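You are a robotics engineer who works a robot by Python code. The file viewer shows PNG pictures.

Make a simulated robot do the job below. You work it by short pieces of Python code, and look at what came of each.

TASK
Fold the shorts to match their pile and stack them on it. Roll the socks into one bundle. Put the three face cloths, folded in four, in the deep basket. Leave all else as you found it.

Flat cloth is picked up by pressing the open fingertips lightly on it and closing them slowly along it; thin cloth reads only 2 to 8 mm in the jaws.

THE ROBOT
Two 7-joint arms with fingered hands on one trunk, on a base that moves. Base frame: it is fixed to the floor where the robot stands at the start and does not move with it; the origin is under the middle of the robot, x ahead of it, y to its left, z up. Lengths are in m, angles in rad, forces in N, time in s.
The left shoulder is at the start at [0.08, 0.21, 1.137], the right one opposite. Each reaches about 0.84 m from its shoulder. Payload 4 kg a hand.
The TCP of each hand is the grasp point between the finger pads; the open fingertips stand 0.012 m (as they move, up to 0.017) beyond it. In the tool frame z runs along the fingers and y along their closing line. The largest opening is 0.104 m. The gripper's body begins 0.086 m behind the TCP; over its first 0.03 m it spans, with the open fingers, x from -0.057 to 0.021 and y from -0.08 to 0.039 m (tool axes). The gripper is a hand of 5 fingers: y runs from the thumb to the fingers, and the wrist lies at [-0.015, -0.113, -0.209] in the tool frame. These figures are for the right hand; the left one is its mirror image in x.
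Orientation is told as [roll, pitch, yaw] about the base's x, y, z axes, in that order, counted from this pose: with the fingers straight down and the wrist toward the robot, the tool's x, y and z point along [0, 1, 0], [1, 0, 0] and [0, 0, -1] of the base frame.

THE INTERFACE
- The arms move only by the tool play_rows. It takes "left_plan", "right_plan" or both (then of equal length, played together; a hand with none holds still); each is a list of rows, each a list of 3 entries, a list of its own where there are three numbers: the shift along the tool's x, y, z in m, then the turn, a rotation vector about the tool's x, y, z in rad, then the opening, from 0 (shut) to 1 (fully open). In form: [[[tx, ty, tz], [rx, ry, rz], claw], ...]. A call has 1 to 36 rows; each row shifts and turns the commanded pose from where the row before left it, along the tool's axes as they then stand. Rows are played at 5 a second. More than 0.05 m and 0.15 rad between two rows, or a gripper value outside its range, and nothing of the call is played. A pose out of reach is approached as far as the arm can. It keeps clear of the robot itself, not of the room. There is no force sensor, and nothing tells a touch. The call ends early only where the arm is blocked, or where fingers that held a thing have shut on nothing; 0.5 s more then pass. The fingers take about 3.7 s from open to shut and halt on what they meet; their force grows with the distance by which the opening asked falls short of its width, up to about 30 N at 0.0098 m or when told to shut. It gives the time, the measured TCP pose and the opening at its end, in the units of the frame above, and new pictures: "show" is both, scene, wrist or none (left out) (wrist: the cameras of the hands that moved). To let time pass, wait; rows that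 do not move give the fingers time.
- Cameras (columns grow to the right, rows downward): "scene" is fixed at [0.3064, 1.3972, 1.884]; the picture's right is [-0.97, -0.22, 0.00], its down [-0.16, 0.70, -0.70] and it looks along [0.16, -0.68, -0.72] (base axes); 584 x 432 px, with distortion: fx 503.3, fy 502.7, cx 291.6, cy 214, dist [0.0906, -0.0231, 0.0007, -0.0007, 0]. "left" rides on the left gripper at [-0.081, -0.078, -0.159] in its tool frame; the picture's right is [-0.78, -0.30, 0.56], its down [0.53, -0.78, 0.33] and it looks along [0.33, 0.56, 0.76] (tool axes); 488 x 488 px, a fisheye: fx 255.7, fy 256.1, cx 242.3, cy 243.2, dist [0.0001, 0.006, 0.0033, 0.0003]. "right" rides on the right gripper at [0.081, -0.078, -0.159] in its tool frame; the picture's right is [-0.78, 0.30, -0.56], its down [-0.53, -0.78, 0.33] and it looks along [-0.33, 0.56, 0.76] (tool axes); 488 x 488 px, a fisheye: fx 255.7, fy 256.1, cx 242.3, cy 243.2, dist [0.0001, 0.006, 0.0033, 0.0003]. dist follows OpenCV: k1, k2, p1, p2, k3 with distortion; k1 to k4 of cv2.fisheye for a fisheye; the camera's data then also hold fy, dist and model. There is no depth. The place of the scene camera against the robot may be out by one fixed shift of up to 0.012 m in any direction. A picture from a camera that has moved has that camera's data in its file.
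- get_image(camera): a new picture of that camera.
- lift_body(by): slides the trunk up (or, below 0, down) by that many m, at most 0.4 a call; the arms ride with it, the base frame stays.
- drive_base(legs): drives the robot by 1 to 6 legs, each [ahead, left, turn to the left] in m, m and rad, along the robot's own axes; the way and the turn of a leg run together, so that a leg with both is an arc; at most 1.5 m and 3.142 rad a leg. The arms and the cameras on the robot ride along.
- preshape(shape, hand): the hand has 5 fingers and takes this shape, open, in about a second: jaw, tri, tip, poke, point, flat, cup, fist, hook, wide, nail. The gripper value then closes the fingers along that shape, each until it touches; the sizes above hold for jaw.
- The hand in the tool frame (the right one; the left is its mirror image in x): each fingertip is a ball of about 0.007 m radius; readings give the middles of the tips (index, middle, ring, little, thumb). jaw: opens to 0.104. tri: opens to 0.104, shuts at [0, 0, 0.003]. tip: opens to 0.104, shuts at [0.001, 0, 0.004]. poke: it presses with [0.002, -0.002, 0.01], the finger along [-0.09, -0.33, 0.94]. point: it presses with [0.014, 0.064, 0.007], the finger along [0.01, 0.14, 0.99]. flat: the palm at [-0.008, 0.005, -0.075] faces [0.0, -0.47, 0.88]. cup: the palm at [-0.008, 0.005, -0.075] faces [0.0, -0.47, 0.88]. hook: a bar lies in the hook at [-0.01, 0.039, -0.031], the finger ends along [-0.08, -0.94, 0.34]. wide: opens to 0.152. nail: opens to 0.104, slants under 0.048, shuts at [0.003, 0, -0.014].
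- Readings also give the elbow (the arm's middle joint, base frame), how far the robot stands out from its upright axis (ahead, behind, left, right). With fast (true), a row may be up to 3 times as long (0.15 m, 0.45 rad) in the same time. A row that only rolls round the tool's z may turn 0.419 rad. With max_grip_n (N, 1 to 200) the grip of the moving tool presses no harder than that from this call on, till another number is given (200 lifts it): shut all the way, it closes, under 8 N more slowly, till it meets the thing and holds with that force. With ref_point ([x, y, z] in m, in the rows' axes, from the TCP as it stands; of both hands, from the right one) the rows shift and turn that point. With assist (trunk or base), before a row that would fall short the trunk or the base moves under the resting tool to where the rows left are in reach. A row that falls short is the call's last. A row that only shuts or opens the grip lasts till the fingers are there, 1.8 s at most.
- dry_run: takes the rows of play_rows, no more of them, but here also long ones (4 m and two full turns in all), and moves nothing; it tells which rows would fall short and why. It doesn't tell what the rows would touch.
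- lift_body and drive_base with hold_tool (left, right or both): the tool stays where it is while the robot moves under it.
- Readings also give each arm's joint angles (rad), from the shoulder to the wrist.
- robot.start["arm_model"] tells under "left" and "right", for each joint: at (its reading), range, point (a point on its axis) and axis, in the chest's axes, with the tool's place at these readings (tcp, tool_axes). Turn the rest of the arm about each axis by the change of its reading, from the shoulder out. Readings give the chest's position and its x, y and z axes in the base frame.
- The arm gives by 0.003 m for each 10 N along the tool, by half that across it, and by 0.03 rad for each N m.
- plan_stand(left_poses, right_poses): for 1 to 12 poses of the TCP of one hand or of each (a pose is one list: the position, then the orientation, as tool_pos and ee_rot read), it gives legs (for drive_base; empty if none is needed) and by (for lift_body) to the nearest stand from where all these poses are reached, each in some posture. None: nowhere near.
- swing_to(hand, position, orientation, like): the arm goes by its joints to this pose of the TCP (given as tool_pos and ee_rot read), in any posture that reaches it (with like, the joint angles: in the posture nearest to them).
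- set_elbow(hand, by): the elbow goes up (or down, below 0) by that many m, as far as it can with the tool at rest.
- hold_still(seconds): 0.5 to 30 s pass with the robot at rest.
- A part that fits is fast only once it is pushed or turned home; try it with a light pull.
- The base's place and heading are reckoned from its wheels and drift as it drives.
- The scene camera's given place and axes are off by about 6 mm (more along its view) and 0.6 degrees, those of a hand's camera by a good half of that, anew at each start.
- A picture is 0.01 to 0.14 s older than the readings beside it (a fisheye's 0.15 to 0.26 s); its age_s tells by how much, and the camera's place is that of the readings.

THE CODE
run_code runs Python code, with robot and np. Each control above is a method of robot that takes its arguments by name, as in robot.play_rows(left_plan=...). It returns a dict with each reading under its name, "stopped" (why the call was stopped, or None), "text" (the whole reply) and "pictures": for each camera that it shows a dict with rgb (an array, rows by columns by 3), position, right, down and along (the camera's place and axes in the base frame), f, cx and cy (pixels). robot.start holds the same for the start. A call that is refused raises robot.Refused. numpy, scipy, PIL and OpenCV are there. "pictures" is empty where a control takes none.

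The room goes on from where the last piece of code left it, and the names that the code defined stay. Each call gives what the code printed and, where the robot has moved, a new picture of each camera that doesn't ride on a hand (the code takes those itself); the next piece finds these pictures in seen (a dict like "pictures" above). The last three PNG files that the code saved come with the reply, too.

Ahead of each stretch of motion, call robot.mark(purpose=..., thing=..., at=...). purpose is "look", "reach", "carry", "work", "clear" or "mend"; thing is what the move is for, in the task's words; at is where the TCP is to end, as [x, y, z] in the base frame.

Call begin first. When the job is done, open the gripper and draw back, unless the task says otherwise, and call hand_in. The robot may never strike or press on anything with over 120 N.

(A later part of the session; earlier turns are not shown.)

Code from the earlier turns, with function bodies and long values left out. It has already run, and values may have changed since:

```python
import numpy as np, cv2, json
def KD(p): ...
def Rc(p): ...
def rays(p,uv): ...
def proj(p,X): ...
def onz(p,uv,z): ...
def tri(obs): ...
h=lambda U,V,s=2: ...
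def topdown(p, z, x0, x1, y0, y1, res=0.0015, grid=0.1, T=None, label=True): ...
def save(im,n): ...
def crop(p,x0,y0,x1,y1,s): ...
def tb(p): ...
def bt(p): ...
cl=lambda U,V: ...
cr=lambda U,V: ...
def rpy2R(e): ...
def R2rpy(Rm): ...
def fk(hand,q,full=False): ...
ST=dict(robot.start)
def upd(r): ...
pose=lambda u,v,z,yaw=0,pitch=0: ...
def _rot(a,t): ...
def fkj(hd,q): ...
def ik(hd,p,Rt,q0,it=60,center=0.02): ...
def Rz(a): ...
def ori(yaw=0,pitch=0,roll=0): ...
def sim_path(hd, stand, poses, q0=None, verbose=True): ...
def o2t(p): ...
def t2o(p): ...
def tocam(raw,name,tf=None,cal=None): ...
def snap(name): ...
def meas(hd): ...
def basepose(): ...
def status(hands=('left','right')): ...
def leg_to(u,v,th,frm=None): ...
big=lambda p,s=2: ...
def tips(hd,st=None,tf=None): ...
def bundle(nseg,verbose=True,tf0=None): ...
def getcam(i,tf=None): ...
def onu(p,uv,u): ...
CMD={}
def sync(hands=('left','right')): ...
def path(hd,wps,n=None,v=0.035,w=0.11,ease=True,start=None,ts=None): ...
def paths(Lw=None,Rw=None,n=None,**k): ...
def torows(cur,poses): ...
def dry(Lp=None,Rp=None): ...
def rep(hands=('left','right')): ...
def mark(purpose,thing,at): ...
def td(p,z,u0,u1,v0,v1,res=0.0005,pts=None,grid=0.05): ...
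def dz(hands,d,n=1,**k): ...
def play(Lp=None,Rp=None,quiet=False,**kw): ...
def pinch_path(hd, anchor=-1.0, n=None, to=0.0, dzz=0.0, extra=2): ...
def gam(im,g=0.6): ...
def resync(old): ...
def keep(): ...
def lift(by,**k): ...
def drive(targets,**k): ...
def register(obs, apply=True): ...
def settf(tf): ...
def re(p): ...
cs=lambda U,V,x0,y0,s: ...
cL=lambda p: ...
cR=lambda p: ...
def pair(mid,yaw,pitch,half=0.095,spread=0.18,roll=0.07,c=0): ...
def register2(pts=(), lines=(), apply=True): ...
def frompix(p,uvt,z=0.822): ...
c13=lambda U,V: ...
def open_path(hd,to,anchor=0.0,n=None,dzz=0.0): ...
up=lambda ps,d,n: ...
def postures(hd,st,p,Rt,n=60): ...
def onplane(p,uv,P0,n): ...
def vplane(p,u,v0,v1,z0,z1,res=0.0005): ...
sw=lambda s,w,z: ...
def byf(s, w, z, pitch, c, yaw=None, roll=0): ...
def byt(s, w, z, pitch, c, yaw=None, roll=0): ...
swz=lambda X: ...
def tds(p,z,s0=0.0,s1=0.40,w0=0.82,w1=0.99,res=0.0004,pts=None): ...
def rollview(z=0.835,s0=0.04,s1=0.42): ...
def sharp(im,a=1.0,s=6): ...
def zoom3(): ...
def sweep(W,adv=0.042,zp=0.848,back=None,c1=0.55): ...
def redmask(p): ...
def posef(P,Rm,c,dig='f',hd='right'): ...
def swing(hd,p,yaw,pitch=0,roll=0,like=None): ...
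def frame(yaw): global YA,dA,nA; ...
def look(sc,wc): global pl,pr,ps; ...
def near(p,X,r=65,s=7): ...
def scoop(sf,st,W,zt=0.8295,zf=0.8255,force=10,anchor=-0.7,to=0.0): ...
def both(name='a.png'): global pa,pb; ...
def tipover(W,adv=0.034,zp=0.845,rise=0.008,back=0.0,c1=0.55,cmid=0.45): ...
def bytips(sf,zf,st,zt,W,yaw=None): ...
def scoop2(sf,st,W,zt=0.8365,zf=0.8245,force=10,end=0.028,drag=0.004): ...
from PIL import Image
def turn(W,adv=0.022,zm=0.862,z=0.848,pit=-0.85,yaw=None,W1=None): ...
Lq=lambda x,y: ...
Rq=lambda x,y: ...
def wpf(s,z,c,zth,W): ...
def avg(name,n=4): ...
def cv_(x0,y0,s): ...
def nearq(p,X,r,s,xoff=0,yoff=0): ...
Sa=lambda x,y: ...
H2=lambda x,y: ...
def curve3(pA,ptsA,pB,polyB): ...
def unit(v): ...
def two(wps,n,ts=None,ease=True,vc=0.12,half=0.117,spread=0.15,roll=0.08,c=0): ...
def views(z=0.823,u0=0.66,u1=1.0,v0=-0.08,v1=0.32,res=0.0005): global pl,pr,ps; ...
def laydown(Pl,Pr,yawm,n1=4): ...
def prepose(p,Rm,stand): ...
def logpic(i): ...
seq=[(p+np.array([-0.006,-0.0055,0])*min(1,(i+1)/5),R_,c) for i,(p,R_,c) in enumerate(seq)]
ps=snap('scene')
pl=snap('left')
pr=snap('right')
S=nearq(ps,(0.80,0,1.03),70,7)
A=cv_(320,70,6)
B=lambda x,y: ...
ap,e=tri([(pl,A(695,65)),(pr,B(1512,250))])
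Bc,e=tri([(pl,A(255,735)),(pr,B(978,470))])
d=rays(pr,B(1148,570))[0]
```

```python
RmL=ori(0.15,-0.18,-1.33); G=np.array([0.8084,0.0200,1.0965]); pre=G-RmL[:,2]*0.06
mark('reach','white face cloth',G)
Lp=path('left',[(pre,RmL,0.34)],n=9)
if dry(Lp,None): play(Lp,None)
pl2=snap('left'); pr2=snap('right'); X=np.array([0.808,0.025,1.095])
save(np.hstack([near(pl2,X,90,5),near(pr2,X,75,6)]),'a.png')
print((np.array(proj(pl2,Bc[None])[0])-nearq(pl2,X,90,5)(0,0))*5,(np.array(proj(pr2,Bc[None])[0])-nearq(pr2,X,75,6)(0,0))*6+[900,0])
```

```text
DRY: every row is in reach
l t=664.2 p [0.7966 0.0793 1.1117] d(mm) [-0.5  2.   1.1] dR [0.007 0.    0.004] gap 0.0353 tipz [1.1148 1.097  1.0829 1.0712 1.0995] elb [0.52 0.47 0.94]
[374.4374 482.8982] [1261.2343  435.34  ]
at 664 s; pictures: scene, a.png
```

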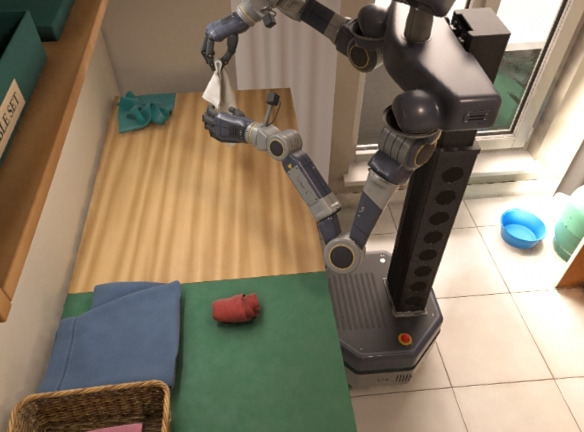

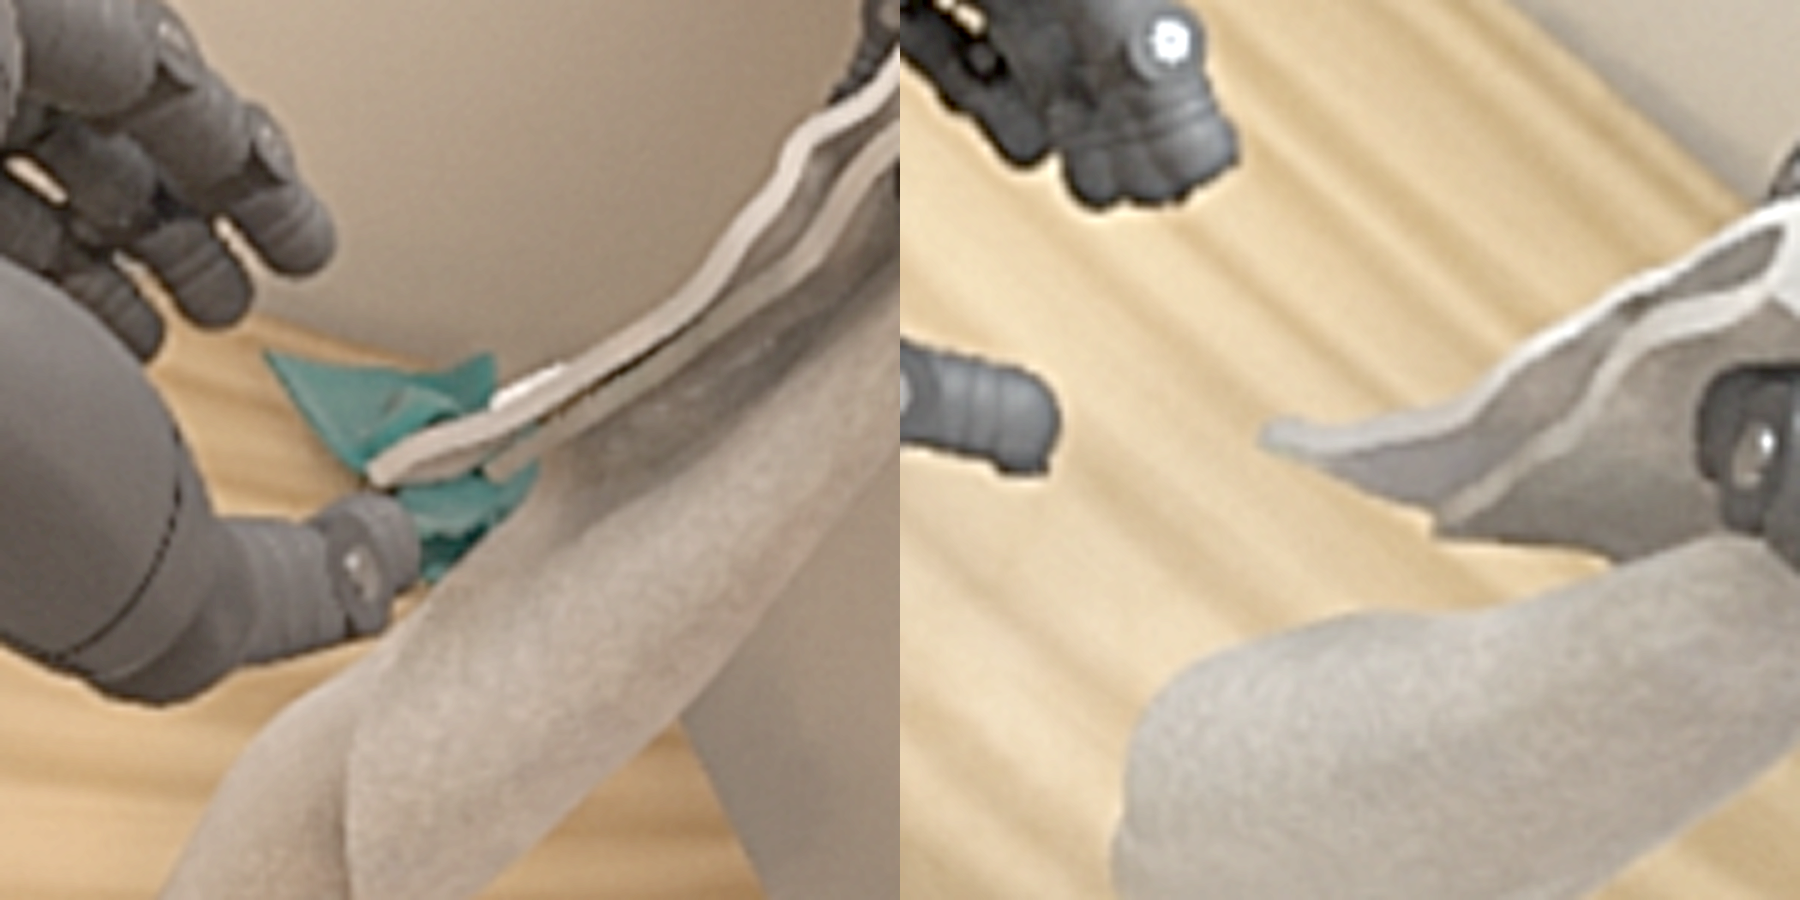

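```python
A2=nearq(pl2,X,90,5); B2=nearq(pr2,X,75,6,900)
Bc,e=tri([(pl2,A2(368,478)),(pr2,B2(1257,437))]); print(Bc,e)
Ac,e=tri([(pl2,A2(486,474)),(pr2,B2(1432,530))]); print(Ac,e)
G=Bc+0.015*unit([-0.08,-0.45,0.89])+0.0165*unit([0.33,-0.91,-0.25]); print(G,(Ac-G)@RmL,(Bc-G)@RmL)
off=meas('left')[0]-CMD['left'][0]; Gc=G-off
play(path('left',[(Gc,RmL,0.26)],n=6)+[(Gc,RmL,c) for c in (0.2,0.14,0.08,0,0,0,0)],None,max_grip_n=12)
pl2=snap('left'); pr2=snap('right')
save(np.hstack([near(pl2,X,90,5),near(pr2,X,75,6)]),'a.png'); print(tips('left'))
```

```text
[0.805  0.0407 1.0861] [0.0008, 0.0008]
[0.8114 0.0059 1.0868] [0.0013, 0.0013]
[0.8092 0.0189 1.0953] [ 0.0051 -0.0013  0.0148] [ 0.0139 -0.0026 -0.0194]
l t=670.2 p [0.8095 0.0189 1.0957] d(mm) [-0.2  2.   1.5] dR [ 0.009 -0.002  0.002] gap 0.0 tipz [1.0937 1.0769 1.0616 1.0511 1.0852] elb [0.55 0.43 0.94]
[[0.8158 0.0131 1.1007]
 [0.8151 0.0178 1.0839]
 [0.8136 0.0264 1.0686]
 [0.8158 0.0425 1.0581]
 [0.803  0.0139 1.0922]]
at 671 s; pictures: scene, a.png
```

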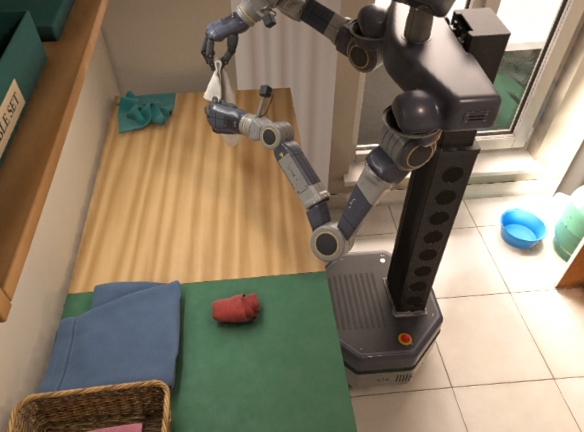

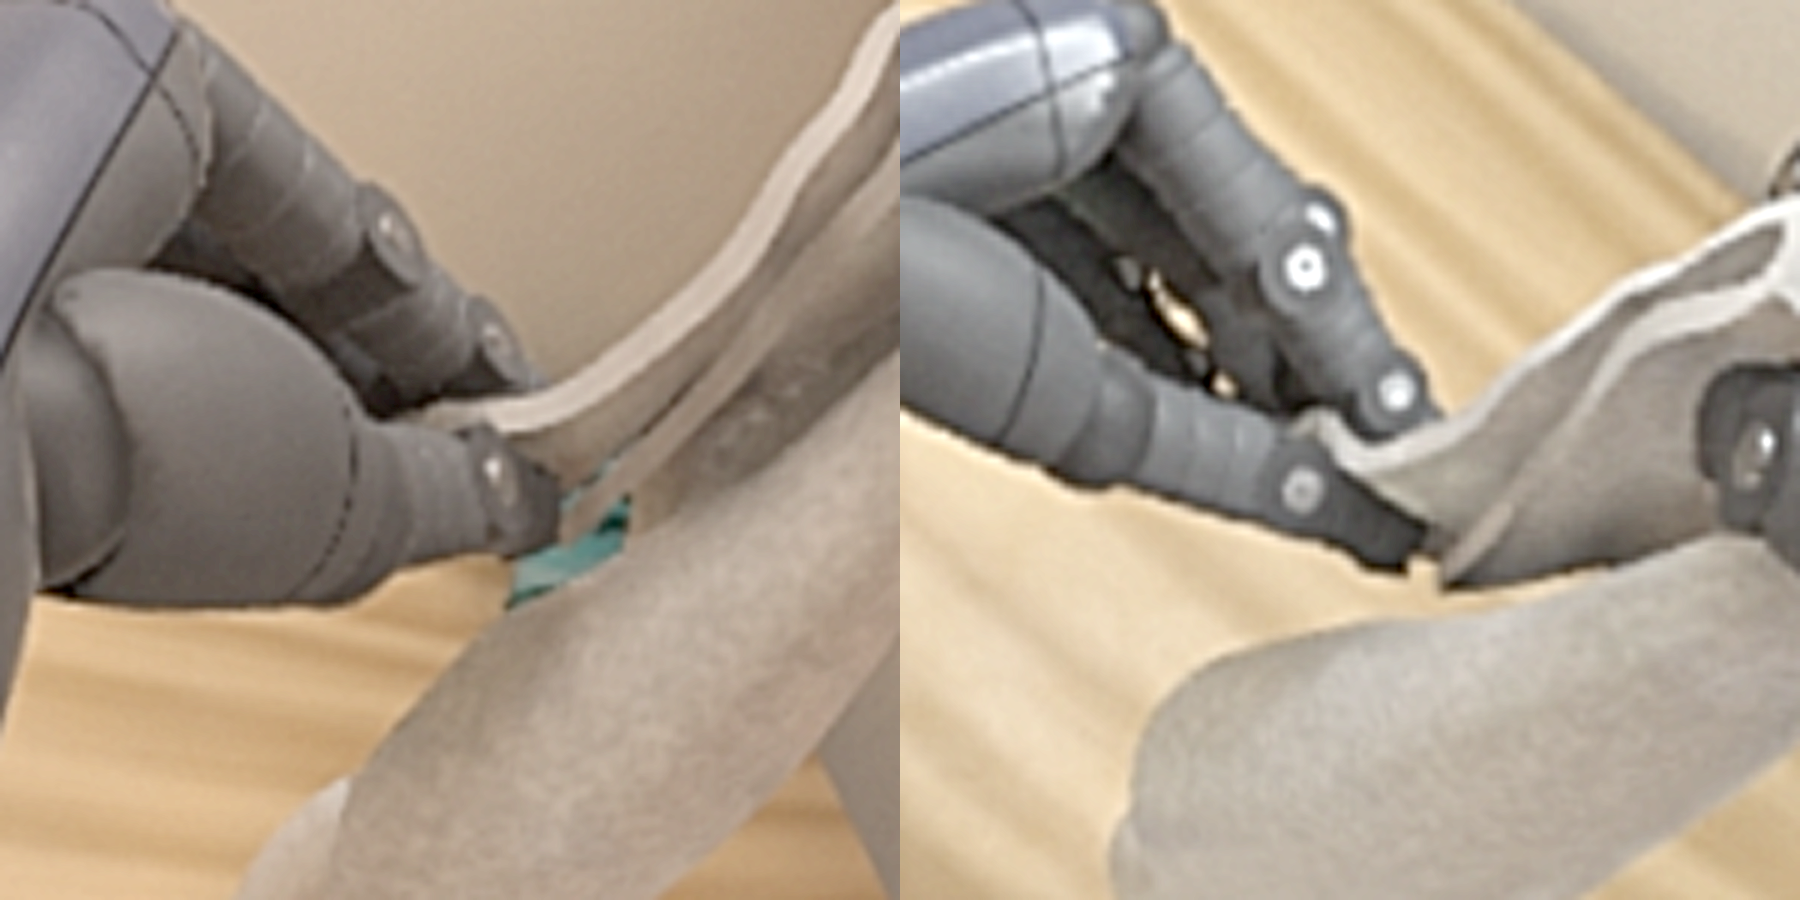

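```python
mark('carry','white face cloth',(0.80,0.12,1.20))
Lp,Rp=paths([((0.805,0.066,1.155),ori(-0.05,-0.28,-0.8),0)],[((0.79,-0.028,1.14),ori(0.15,-0.27,0.3),0)],n=8)
print(np.round([np.linalg.norm(a[0]-b[0]) for a,b in zip(Lp,Rp)],3))
if dry(Lp,Rp): play(Lp,Rp)
pl2=snap('left'); save(near(pl2,meas('left')[0]+[0,-0.03,-0.03],125,4),'c.png')
def letgo(Ltarget=((0.80,0.12,1.20),ori(-0.2,-0.35,-0.2),0)):
    pR,RR=CMD['right']; pL,RL=CMD['left']
    Rp=[(pR+[0,0,-0.002*i],RR,0.055*i) for i in range(1,7)]; Lp=[(pL+[0,-0.0005*i,0.002*i],RL,0) for i in range(1,7)]
    Lp2=path('left',[Ltarget],n=12,start=(*Lp[-1],))
    Rp2=path('right',[((0.79,-0.08,1.145),ori(0.15,-0.25,0.6),0.42),((0.79,-0.12,1.02),ori(0.15,-0.05,1.2),0.45)],n=12,start=(*Rp[-1],),ts=[0.35,1])
    mark('reach',THING,(0.79,-0.12,1.02))
    if dry(Lp+Lp2,Rp+Rp2): play(Lp+Lp2,Rp+Rp2); upd(robot.hold_still(seconds=1.5))
THING='white face cloth'
```

```text
[0.096 0.085 0.077 0.074 0.076 0.083 0.092 0.096]
DRY: every row is in reach
l t=673.3 p [0.8049 0.0682 1.1558] d(mm) [-0.1  2.2  0.8] dR [0.002 0.001 0.004] gap 0.0 tipz [1.1529 1.1393 1.1291 1.128  1.1437] elb [0.63 0.48 1.08]
r t=673.3 p [ 0.7873 -0.0237  1.1429] d(mm) [-2.7  4.3  2.9] dR [-0.     0.003  0.004] gap 0.0063 tipz [1.1374 1.1338 1.1281 1.1365 1.1344] elb [ 0.5  -0.32  1.12]
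at 673 s; pictures: scene, c.png
```

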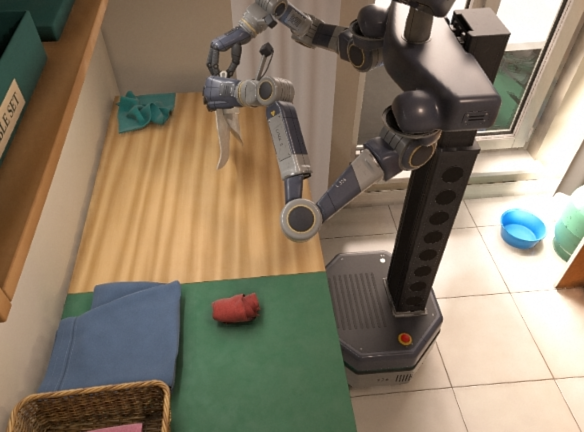

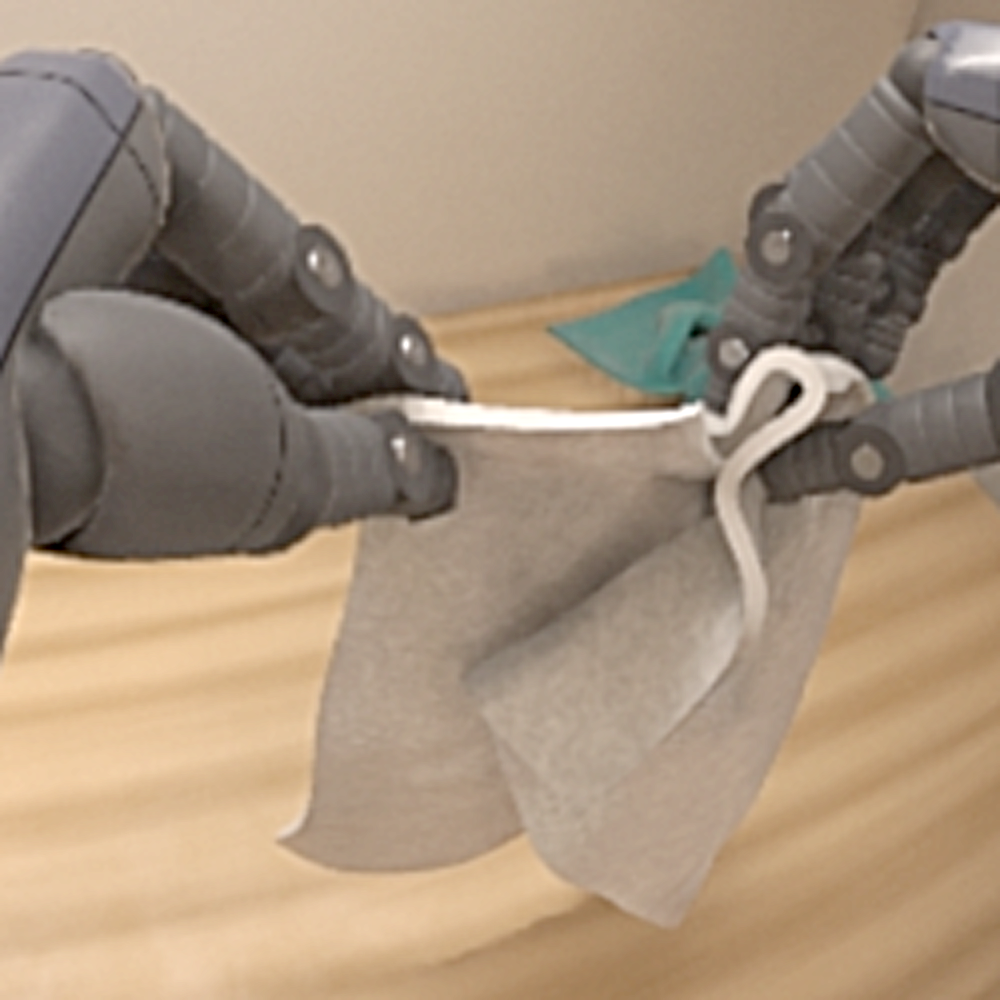

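```python
letgo(); status()
ps=snap('scene'); pl=snap('left'); pr=snap('right')
save(np.hstack([sharp(gam(crop(pl,220,250,420,450,4.5),0.9),0.8,7),sharp(gam(crop(pr,20,160,240,380,900/220),0.9),0.8,7)]),'a.png')
save(near(ps,(0.79,0.1,1.0),70,7),'b.png')
```

```text
DRY: every row is in reach
l t=678.3 p [0.7987 0.1221 1.2019] d(mm) [-1.3  2.1  1.9] dR [ 0.003 -0.003  0.007] gap 0.0 tipz [1.1931 1.1892 1.1896 1.1991 1.1877] elb [0.66 0.47 1.21]
r t=678.3 p [ 0.7886 -0.1151  1.0228] d(mm) [-1.4  4.9  2.8] dR [-0.001  0.001  0.009] gap 0.0455 tipz [1.0222 1.0047 0.9918 0.9824 1.0133] elb [ 0.43 -0.26  0.97]
t 679.9 stopped None base [ 0.291   0.1591 -0.0276  1.184 ]
  left [0.7987 0.1221 1.2019] rpy [-0.196 -0.352 -0.195] gap 0.0 elbow [0.66 0.47 1.21] q [ 0.36  1.69 -0.99  1.81  0.93 -1.57  1.16]
  right [ 0.7886 -0.1151  1.0228] rpy [ 1.199 -0.049  0.159] gap 0.0455 elbow [ 0.43 -0.26  0.97] q [ 1.15  0.81 -0.83  1.35  1.85 -1.45  0.11]
at 680 s; pictures: scene, a.png, b.png
```

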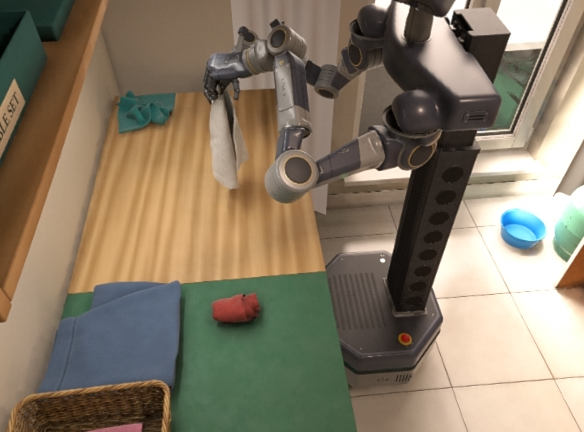

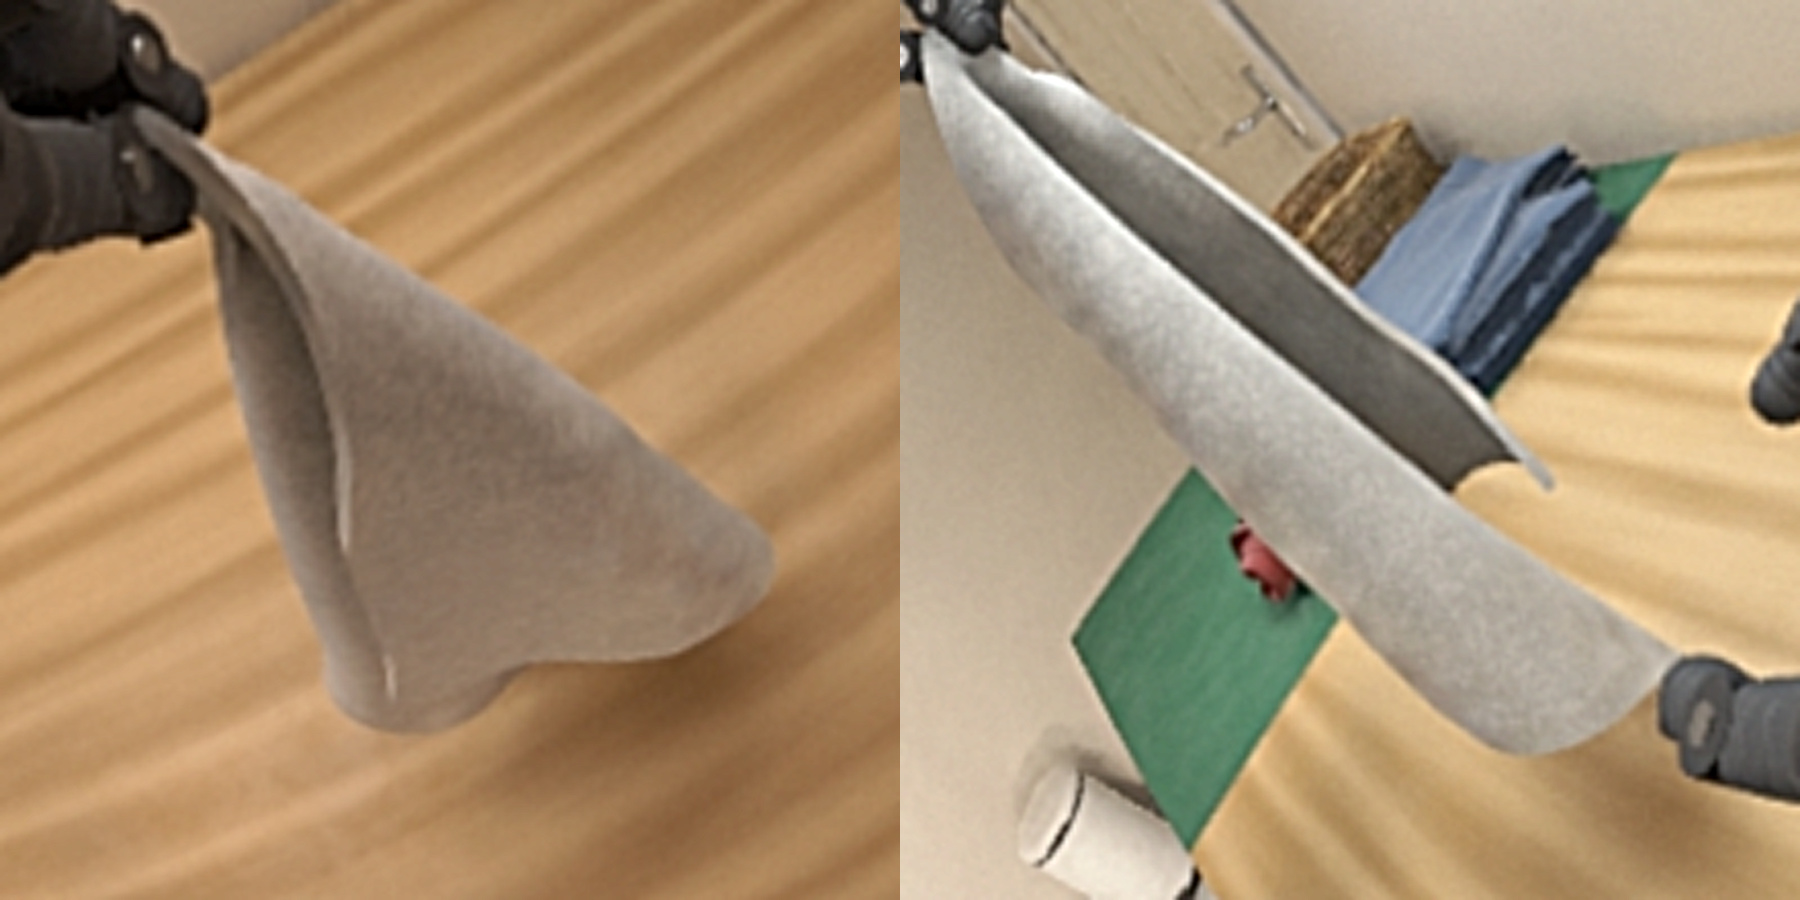

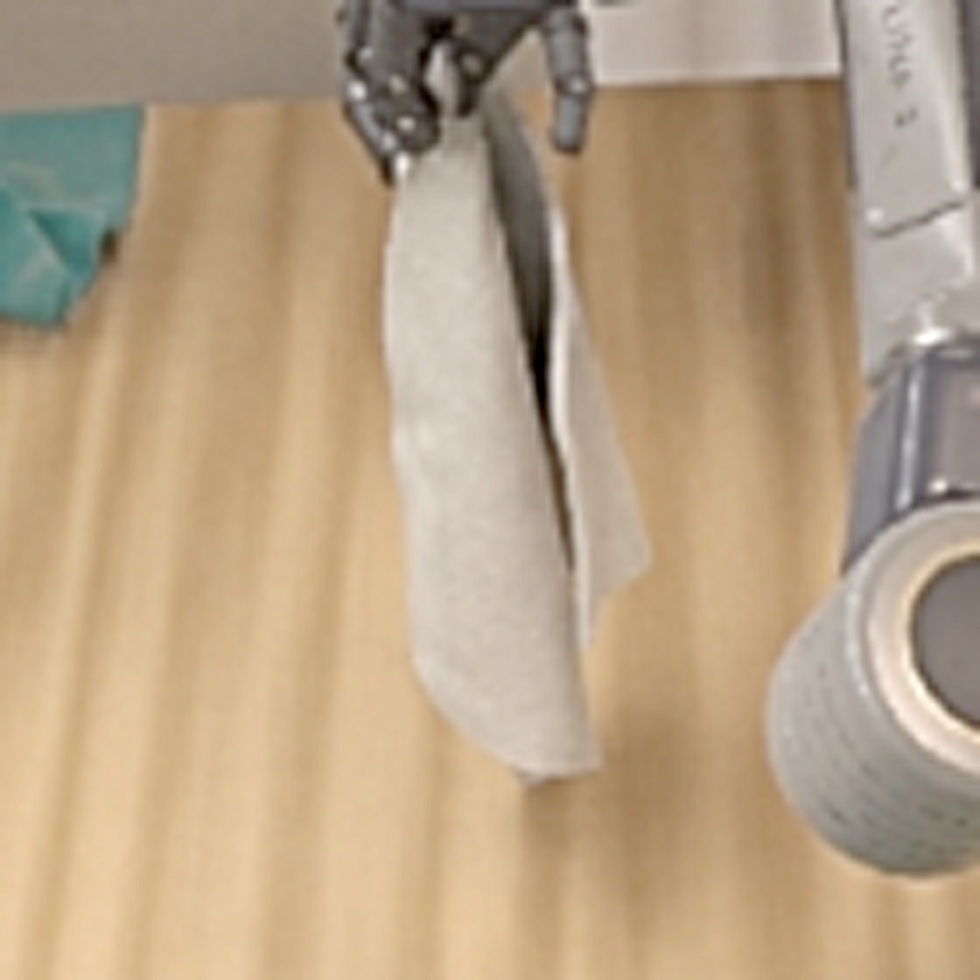

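```python
A=cv_(220,250,4.5); B=lambda x,y:cv_(20,160,900/220)(x-900,y); S=nearq(ps,(0.79,0.1,1.0),70,7); PL=meas('left')[0]
print('roll',tri([(pl,A(772,560)),(pr,B(1600,735))]),tri([(pl,A(740,600)),(ps,S(650,565))]))
print('A',tri([(pl,A(395,700)),(ps,S(585,650))]))
d=rays(pr,B(1552,488))[0]
for t in np.arange(0.28,0.50,0.02):
    Y=pr['position']+t*d; print(round(t,2),Y.round(3),round(np.linalg.norm(Y-PL),3),((np.array(proj(pl,Y[None])[0])-[220,250])*4.5).round(),((np.array(proj(ps,Y[None])[0])-S(0,0))*7).round())
b=basepose()
sim_path('left',b,[((0.80,0.12,1.20),ori(-0.6,-0.3,-0.2)),((0.80,0.12,1.20),ori(-1.0,-0.2,-0.1)),((0.84,0.2,1.15),ori(-1.3,-0.2,0)),((0.88,0.235,1.11),ori(-1.5,-0.2,0)),((0.8,0.235,1.0),ori(-1.5,-0.2,0)),((0.73,0.235,0.93),ori(-1.5,-0.2,0)),((0.85,0.235,0.84),ori(-1.6,-0.2,0))])
```

```text
roll (array([0.7529, 0.0328, 0.9054]), [0.0034, 0.0034]) (array([0.7365, 0.0532, 0.9238]), [0.0045, 0.0045])
A (array([0.7631, 0.1611, 0.9711]), [0.003, 0.003])
0.28 [ 0.797 -0.014  1.005] 0.239 [791. 258.] [475. 319.]
0.3 [0.802 0.003 0.995] 0.239 [743. 296.] [466. 363.]
0.32 [0.807 0.019 0.985] 0.24 [695. 332.] [456. 408.]
0.34 [0.813 0.036 0.975] 0.244 [649. 365.] [447. 452.]
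0.36 [0.818 0.052 0.964] 0.248 [605. 396.] [437. 497.]
0.38 [0.823 0.068 0.954] 0.255 [562. 425.] [428. 542.]
0.4 [0.828 0.085 0.944] 0.262 [520. 452.] [418. 588.]
0.42 [0.833 0.101 0.934] 0.271 [480. 478.] [408. 633.]
0.44 [0.838 0.118 0.923] 0.281 [442. 501.] [399. 679.]
0.46 [0.843 0.134 0.913] 0.292 [406. 523.] [389. 725.]
0.48 [0.848 0.15  0.903] 0.304 [372. 543.] [379. 772.]
left [0.8  0.12 1.2 ] err 0.000 0.00 q [ 0.43  1.58 -0.9   1.65  1.24 -1.35  0.63] elbow [0.65 0.5  1.18]
left [0.8  0.12 1.2 ] err 0.000 0.00 q [ 0.36  1.62 -0.87  1.41  1.53 -1.42  0.1 ] elbow [0.65 0.48 1.19]
left [0.84 0.2  1.15] err 0.000 0.00 q [ 0.48  1.48 -0.84  1.25  1.68 -1.5  -0.51] elbow [0.64 0.51 1.15]
left [0.88  0.235 1.11 ] err 0.000 0.00 q [ 0.42  1.48 -0.85  0.91  1.77 -1.61 -0.95] elbow [0.64 0.49 1.14]
left [0.8   0.235 1.   ] err 0.000 0.00 q [ 0.66  1.12 -0.99  1.42  1.66 -1.47 -0.86] elbow [0.58 0.54 1.05]
left [0.73  0.235 0.93 ] err 0.000 0.00 q [ 0.87  0.87 -1.17  1.7   1.53 -1.41 -0.86] elbow [0.51 0.55 0.99]
left [0.85  0.235 0.84 ] err 0.000 0.00 q [ 0.49  1.   -1.08  0.91  1.67 -1.35 -1.4 ] elbow [0.59 0.49 1.01]
at 680 s; pictures: none, as the robot has not moved
```

```python
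RmR=ori(0.5,-0.05,1.17); G=np.array([0.822,0.10,0.957]); pre=G-RmR[:,2]*0.085+RmR[:,1]*0.01
mark('reach',THING,G)
Rp=path('right',[(pre,RmR,0.42)],n=8)
if dry(None,Rp): play(None,Rp)
pr2=snap('right'); X=np.array([0.825,0.09,0.955])
save(np.hstack([near(pr,X,50,9),near(pr2,X,75,6)]),'a.png'); A1=nearq(pr,X,50,9); B2=nearq(pr2,X,75,6,900)
```

```text
DRY: every row is in reach
r t=683.1 p [0.8642 0.0399 0.9932] d(mm) [-2.7  4.6  2.6] dR [0.    0.001 0.006] gap 0.0442 tipz [0.9919 0.9764 0.9623 0.9535 0.9834] elb [ 0.56 -0.21  1.01]
at 683 s; pictures: scene, a.png
```

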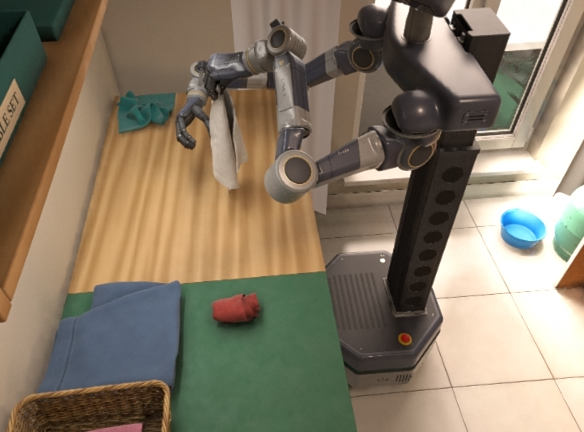

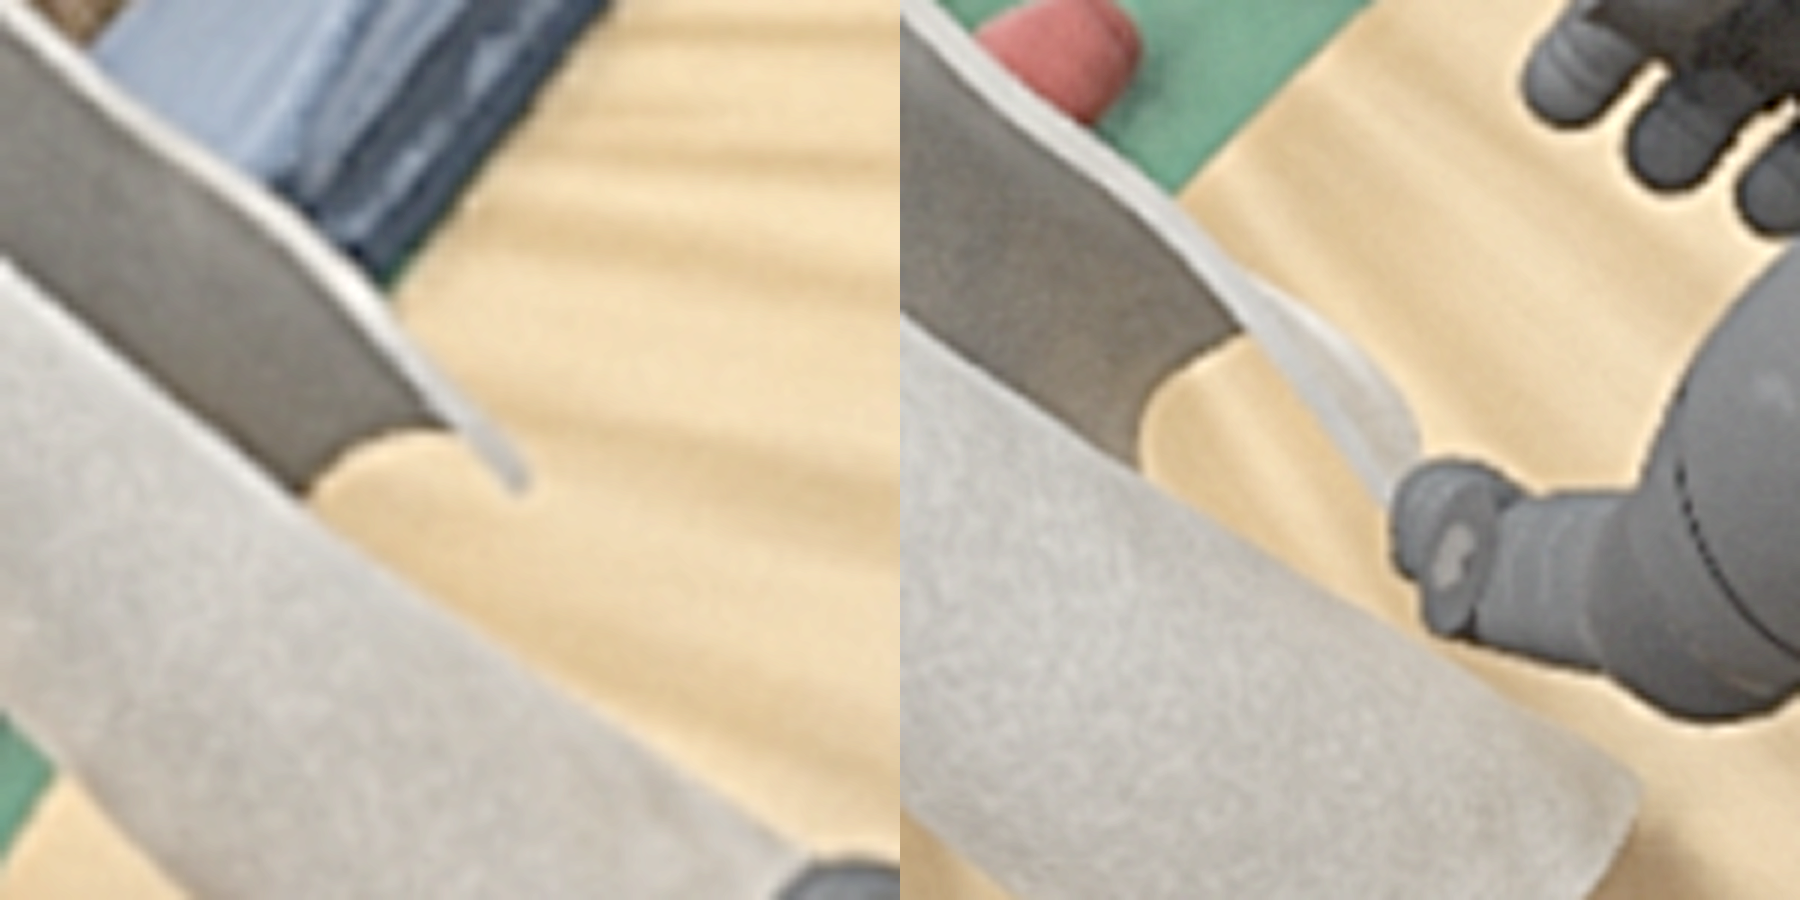

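```python
print(pr['position'],pr2['position'])
E=curve3(pr,[A1(525,488),A1(450,410),A1(380,325),A1(290,220),A1(100,100)],pr2,[B2(930,0),B2(1020,105),B2(1110,170),B2(1200,250),B2(1270,335),B2(1395,495),B2(1470,595)])
print([round(np.linalg.norm(e-PL),3) for e in E])
E2=curve3(pr,[A1(440,432),A1(385,432),A1(330,465)],pr2,[B2(1410,530),B2(1420,440),B2(1340,330),B2(1290,320),B2(1245,335),B2(1160,385),B2(1138,460)])
print(tri([(pr,B(1678,655)),(pr2,B2(1640,785))]))
```

```text
[ 0.7261 -0.2435  1.1484] [ 0.8473 -0.0987  1.1222]
[0.825  0.0756 0.9499] 0.0 175
[0.8281 0.0829 0.9661] 0.0001 148
[0.8311 0.085  0.9847] 0.0001 122
[0.8337 0.0869 1.0079] 0.0001 87
[0.8305 0.1038 1.0404] 0.0001 22
[np.float64(0.258), np.float64(0.241), np.float64(0.223), np.float64(0.2), np.float64(0.166)]
[0.8364 0.1235 0.9424] 0.0001 79
[0.8333 0.1385 0.9441] 0.0001 104
[0.8236 0.1487 0.9445] 0.0 127
(array([0.8081, 0.0732, 0.8544]), [0.0017, 0.0017])
at 683 s; pictures: none, as the robot has not moved
```

```python
E=curve3(pr2,[B2(1000,385),B2(1140,475),B2(1300,565),B2(1450,655)],pr,[A1(0,258),A1(310,505),A1(560,680),A1(800,850)])
E=curve3(pl,[A(500,335),A(600,410),A(680,475),A(750,525)],pr,[B(1150,330),B(1300,480),B(1400,590),B(1500,690),B(1560,750)])
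```

```text
[0.7995 0.0899 1.0114] 0.0003 37
[0.8013 0.0903 0.983 ] 0.0002 69
[0.8046 0.091  0.9456] 0.0 108
[0.8073 0.088  0.9058] 0.0002 148
[0.7784 0.0813 1.1003] 0.0148 0
[0.7694 0.0696 1.0717] 0.0001 30
[0.7624 0.0559 1.0148] 0.0001 96
[0.7519 0.0401 0.9592] 0.0001 159
at 683 s; pictures: none, as the robot has not moved
```

```python
RmR=ori(0.38,-0.05,1.2); off=meas('right')[0]-CMD['right'][0]
ws=[posef(np.array(T)-off,RmR,c,'t','right') for T,c in [((0.812,0.048,0.970),0.36),((0.812,0.076,0.966),0.33),((0.8185,0.099,0.963),0.30)]]
Rp=path('right',ws,n=9,ts=[0.35,0.68,1])
if dry(None,Rp): play(None,Rp)
pr3=snap('right'); a=near(pr3,X,75,6)
save(a,'a.png')
```

```text
DRY: every row is in reach
r t=685.3 p [0.8412 0.1051 0.9647] d(mm) [-2.9  4.6  2. ] dR [-0.    -0.002  0.009] gap 0.0317 tipz [0.9625 0.9472 0.9329 0.923  0.955 ] elb [ 0.52 -0.2   0.96]
at 685 s; pictures: scene, a.png
```

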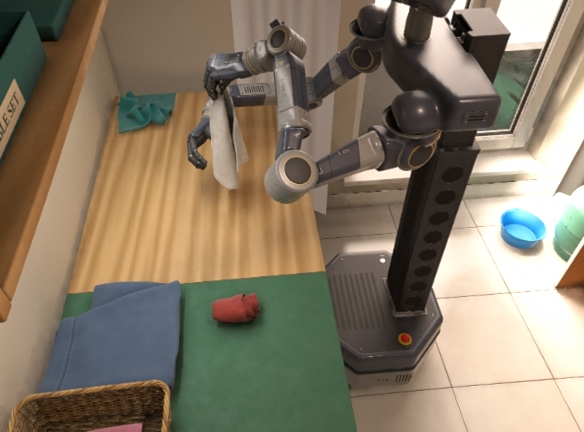

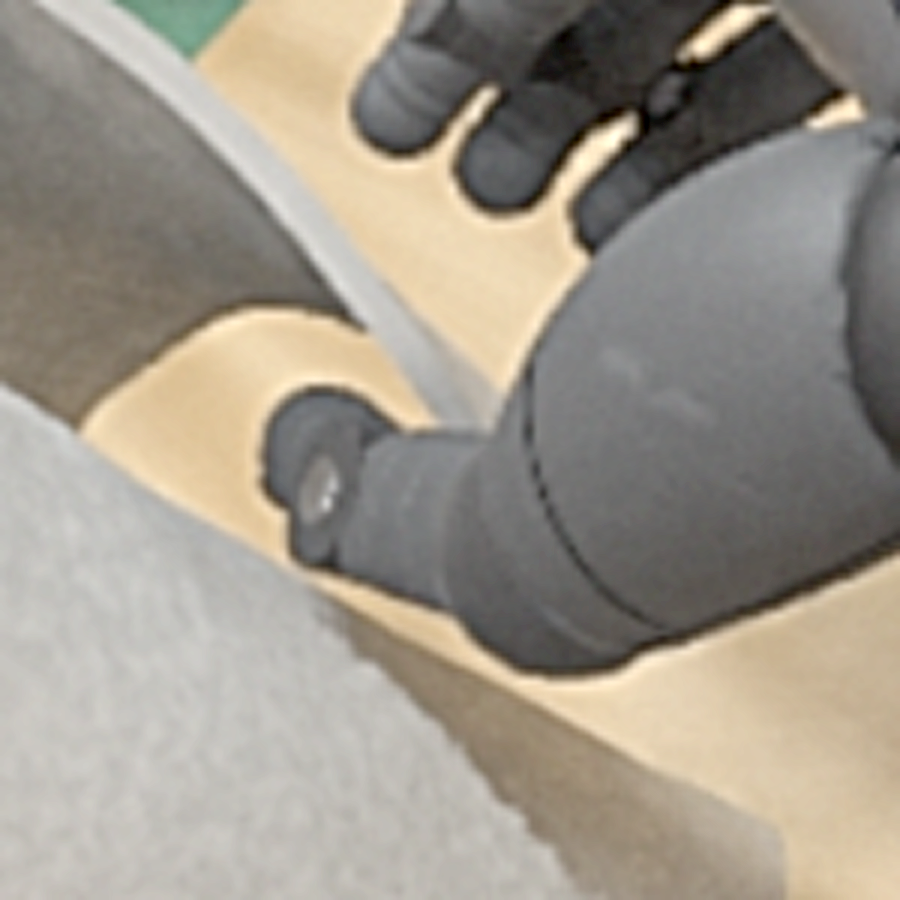

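```python
play(None,pinch_path('right',anchor=-0.45,extra=3),max_grip_n=12)
pr3=snap('right'); save(near(pr3,X,75,6),'a.png'); print(tips('right'), np.linalg.norm(meas('right')[0]-meas('left')[0]))
def two2(wps,n,ts=None,ease=True,half=0.119):
    Lw=[];Rw=[]
    for (u,z,pit,v,yw,lo) in wps:
        a,b=pair((u,v,z),yw,pit,half=half,spread=0.15,roll=0.08); Lw.append((a[0],ori(yw+lo[0],lo[1],lo[2]),0)); Rw.append(b)
    return paths(Lw,Rw,n=n,ts=ts,ease=ease)
```

```text
r t=689.5 p [0.8359 0.1033 0.965 ] d(mm) [-2.7  5.   2.3] dR [-0.    -0.002  0.009] gap 0.0079 tipz [0.9629 0.9466 0.9332 0.9229 0.9567] elb [ 0.52 -0.2   0.96]
[[0.8445 0.1121 0.9699]
 [0.846  0.1067 0.9536]
 [0.8474 0.0969 0.9402]
 [0.8555 0.0816 0.9299]
 [0.8308 0.1023 0.9637]] 0.24057017687153162
at 690 s; pictures: scene, a.png
```

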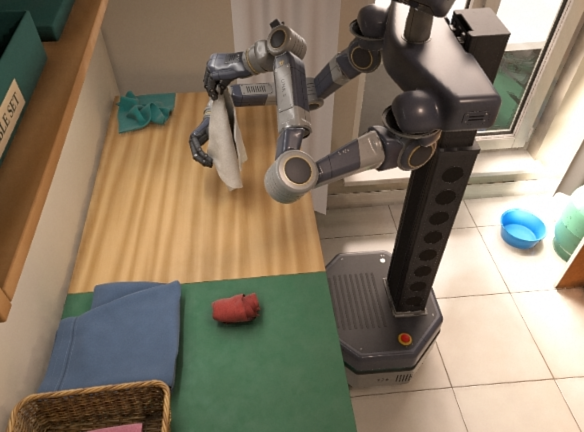

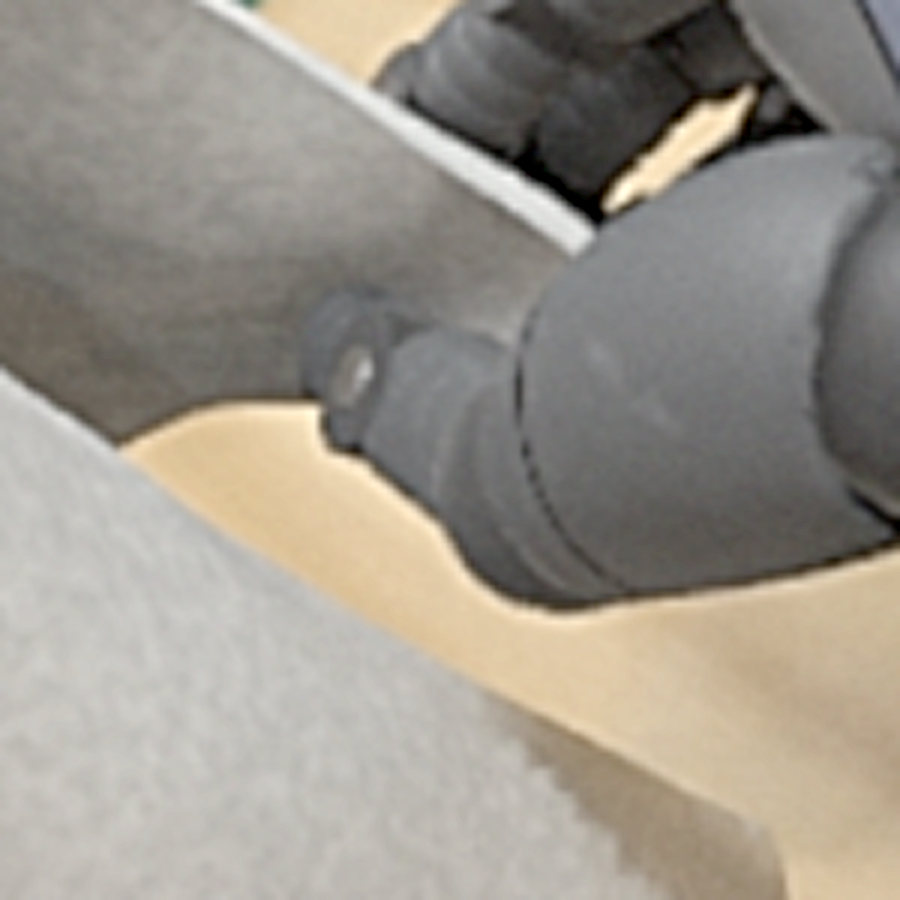

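```python
mark('work',THING,(0.865,0.12,1.11))
Lw=[((0.825,0.195,1.175),ori(-0.95,-0.35,-0.1),0),((0.865,0.238,1.113),ori(-1.7,-0.35,0),0)]
Rw=[((0.855,0.03,1.035),ori(0.27,-0.12,0.62),0),((0.867,-0.002,1.11),ori(0.15,-0.2,0.08),0)]
Lp,Rp=paths(Lw,Rw,n=16,ts=[0.5,1])
print(np.round([np.linalg.norm(a[0]-b[0]) for a,b in zip(Lp,Rp)],3))
if dry(Lp,Rp): play(Lp,Rp); status()
ps=snap('scene'); pl=snap('left'); pr=snap('right')
Image.fromarray(np.hstack([pl['rgb'],pr['rgb']])).resize((1952,976),Image.LANCZOS).save('b.png')
save(near(ps,(0.86,0.12,0.98),80,6),'a.png')
```

```text
[0.24  0.236 0.23  0.225 0.221 0.219 0.218 0.218 0.219 0.221 0.224 0.227 0.232 0.236 0.239 0.24 ]
DRY: every row is in reach
l t=693.3 p [0.8642 0.2411 1.1152] d(mm) [-0.8  3.1  2.2] dR [ 0.003 -0.002  0.01 ] gap 0.0 tipz [1.1044 1.1041 1.1081 1.1206 1.102 ] elb [0.64 0.49 1.13]
r t=693.3 p [0.8648 0.0033 1.1123] d(mm) [-2.2  5.3  2.3] dR [ 0.    -0.001  0.011] gap 0.0079 tipz [1.1051 1.1028 1.1049 1.1159 1.1033] elb [ 0.57 -0.28  1.16]
t 693.3 stopped None base [ 0.291   0.159  -0.0276  1.1839]
  left [0.8642 0.2411 1.1152] rpy [ 0.002 -0.347 -1.691] gap 0.0 elbow [0.64 0.49 1.13] q [ 0.43  1.43 -0.75  0.86  1.87 -1.74 -1.12]
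  right [0.8648 0.0033 1.1123] rpy [ 0.08  -0.201  0.161] gap 0.0079 elbow [ 0.57 -0.28  1.16] q [ 0.73  1.51 -1.1   1.7   1.06 -1.35  0.72]
at 694 s; pictures: scene, b.png, a.png
```

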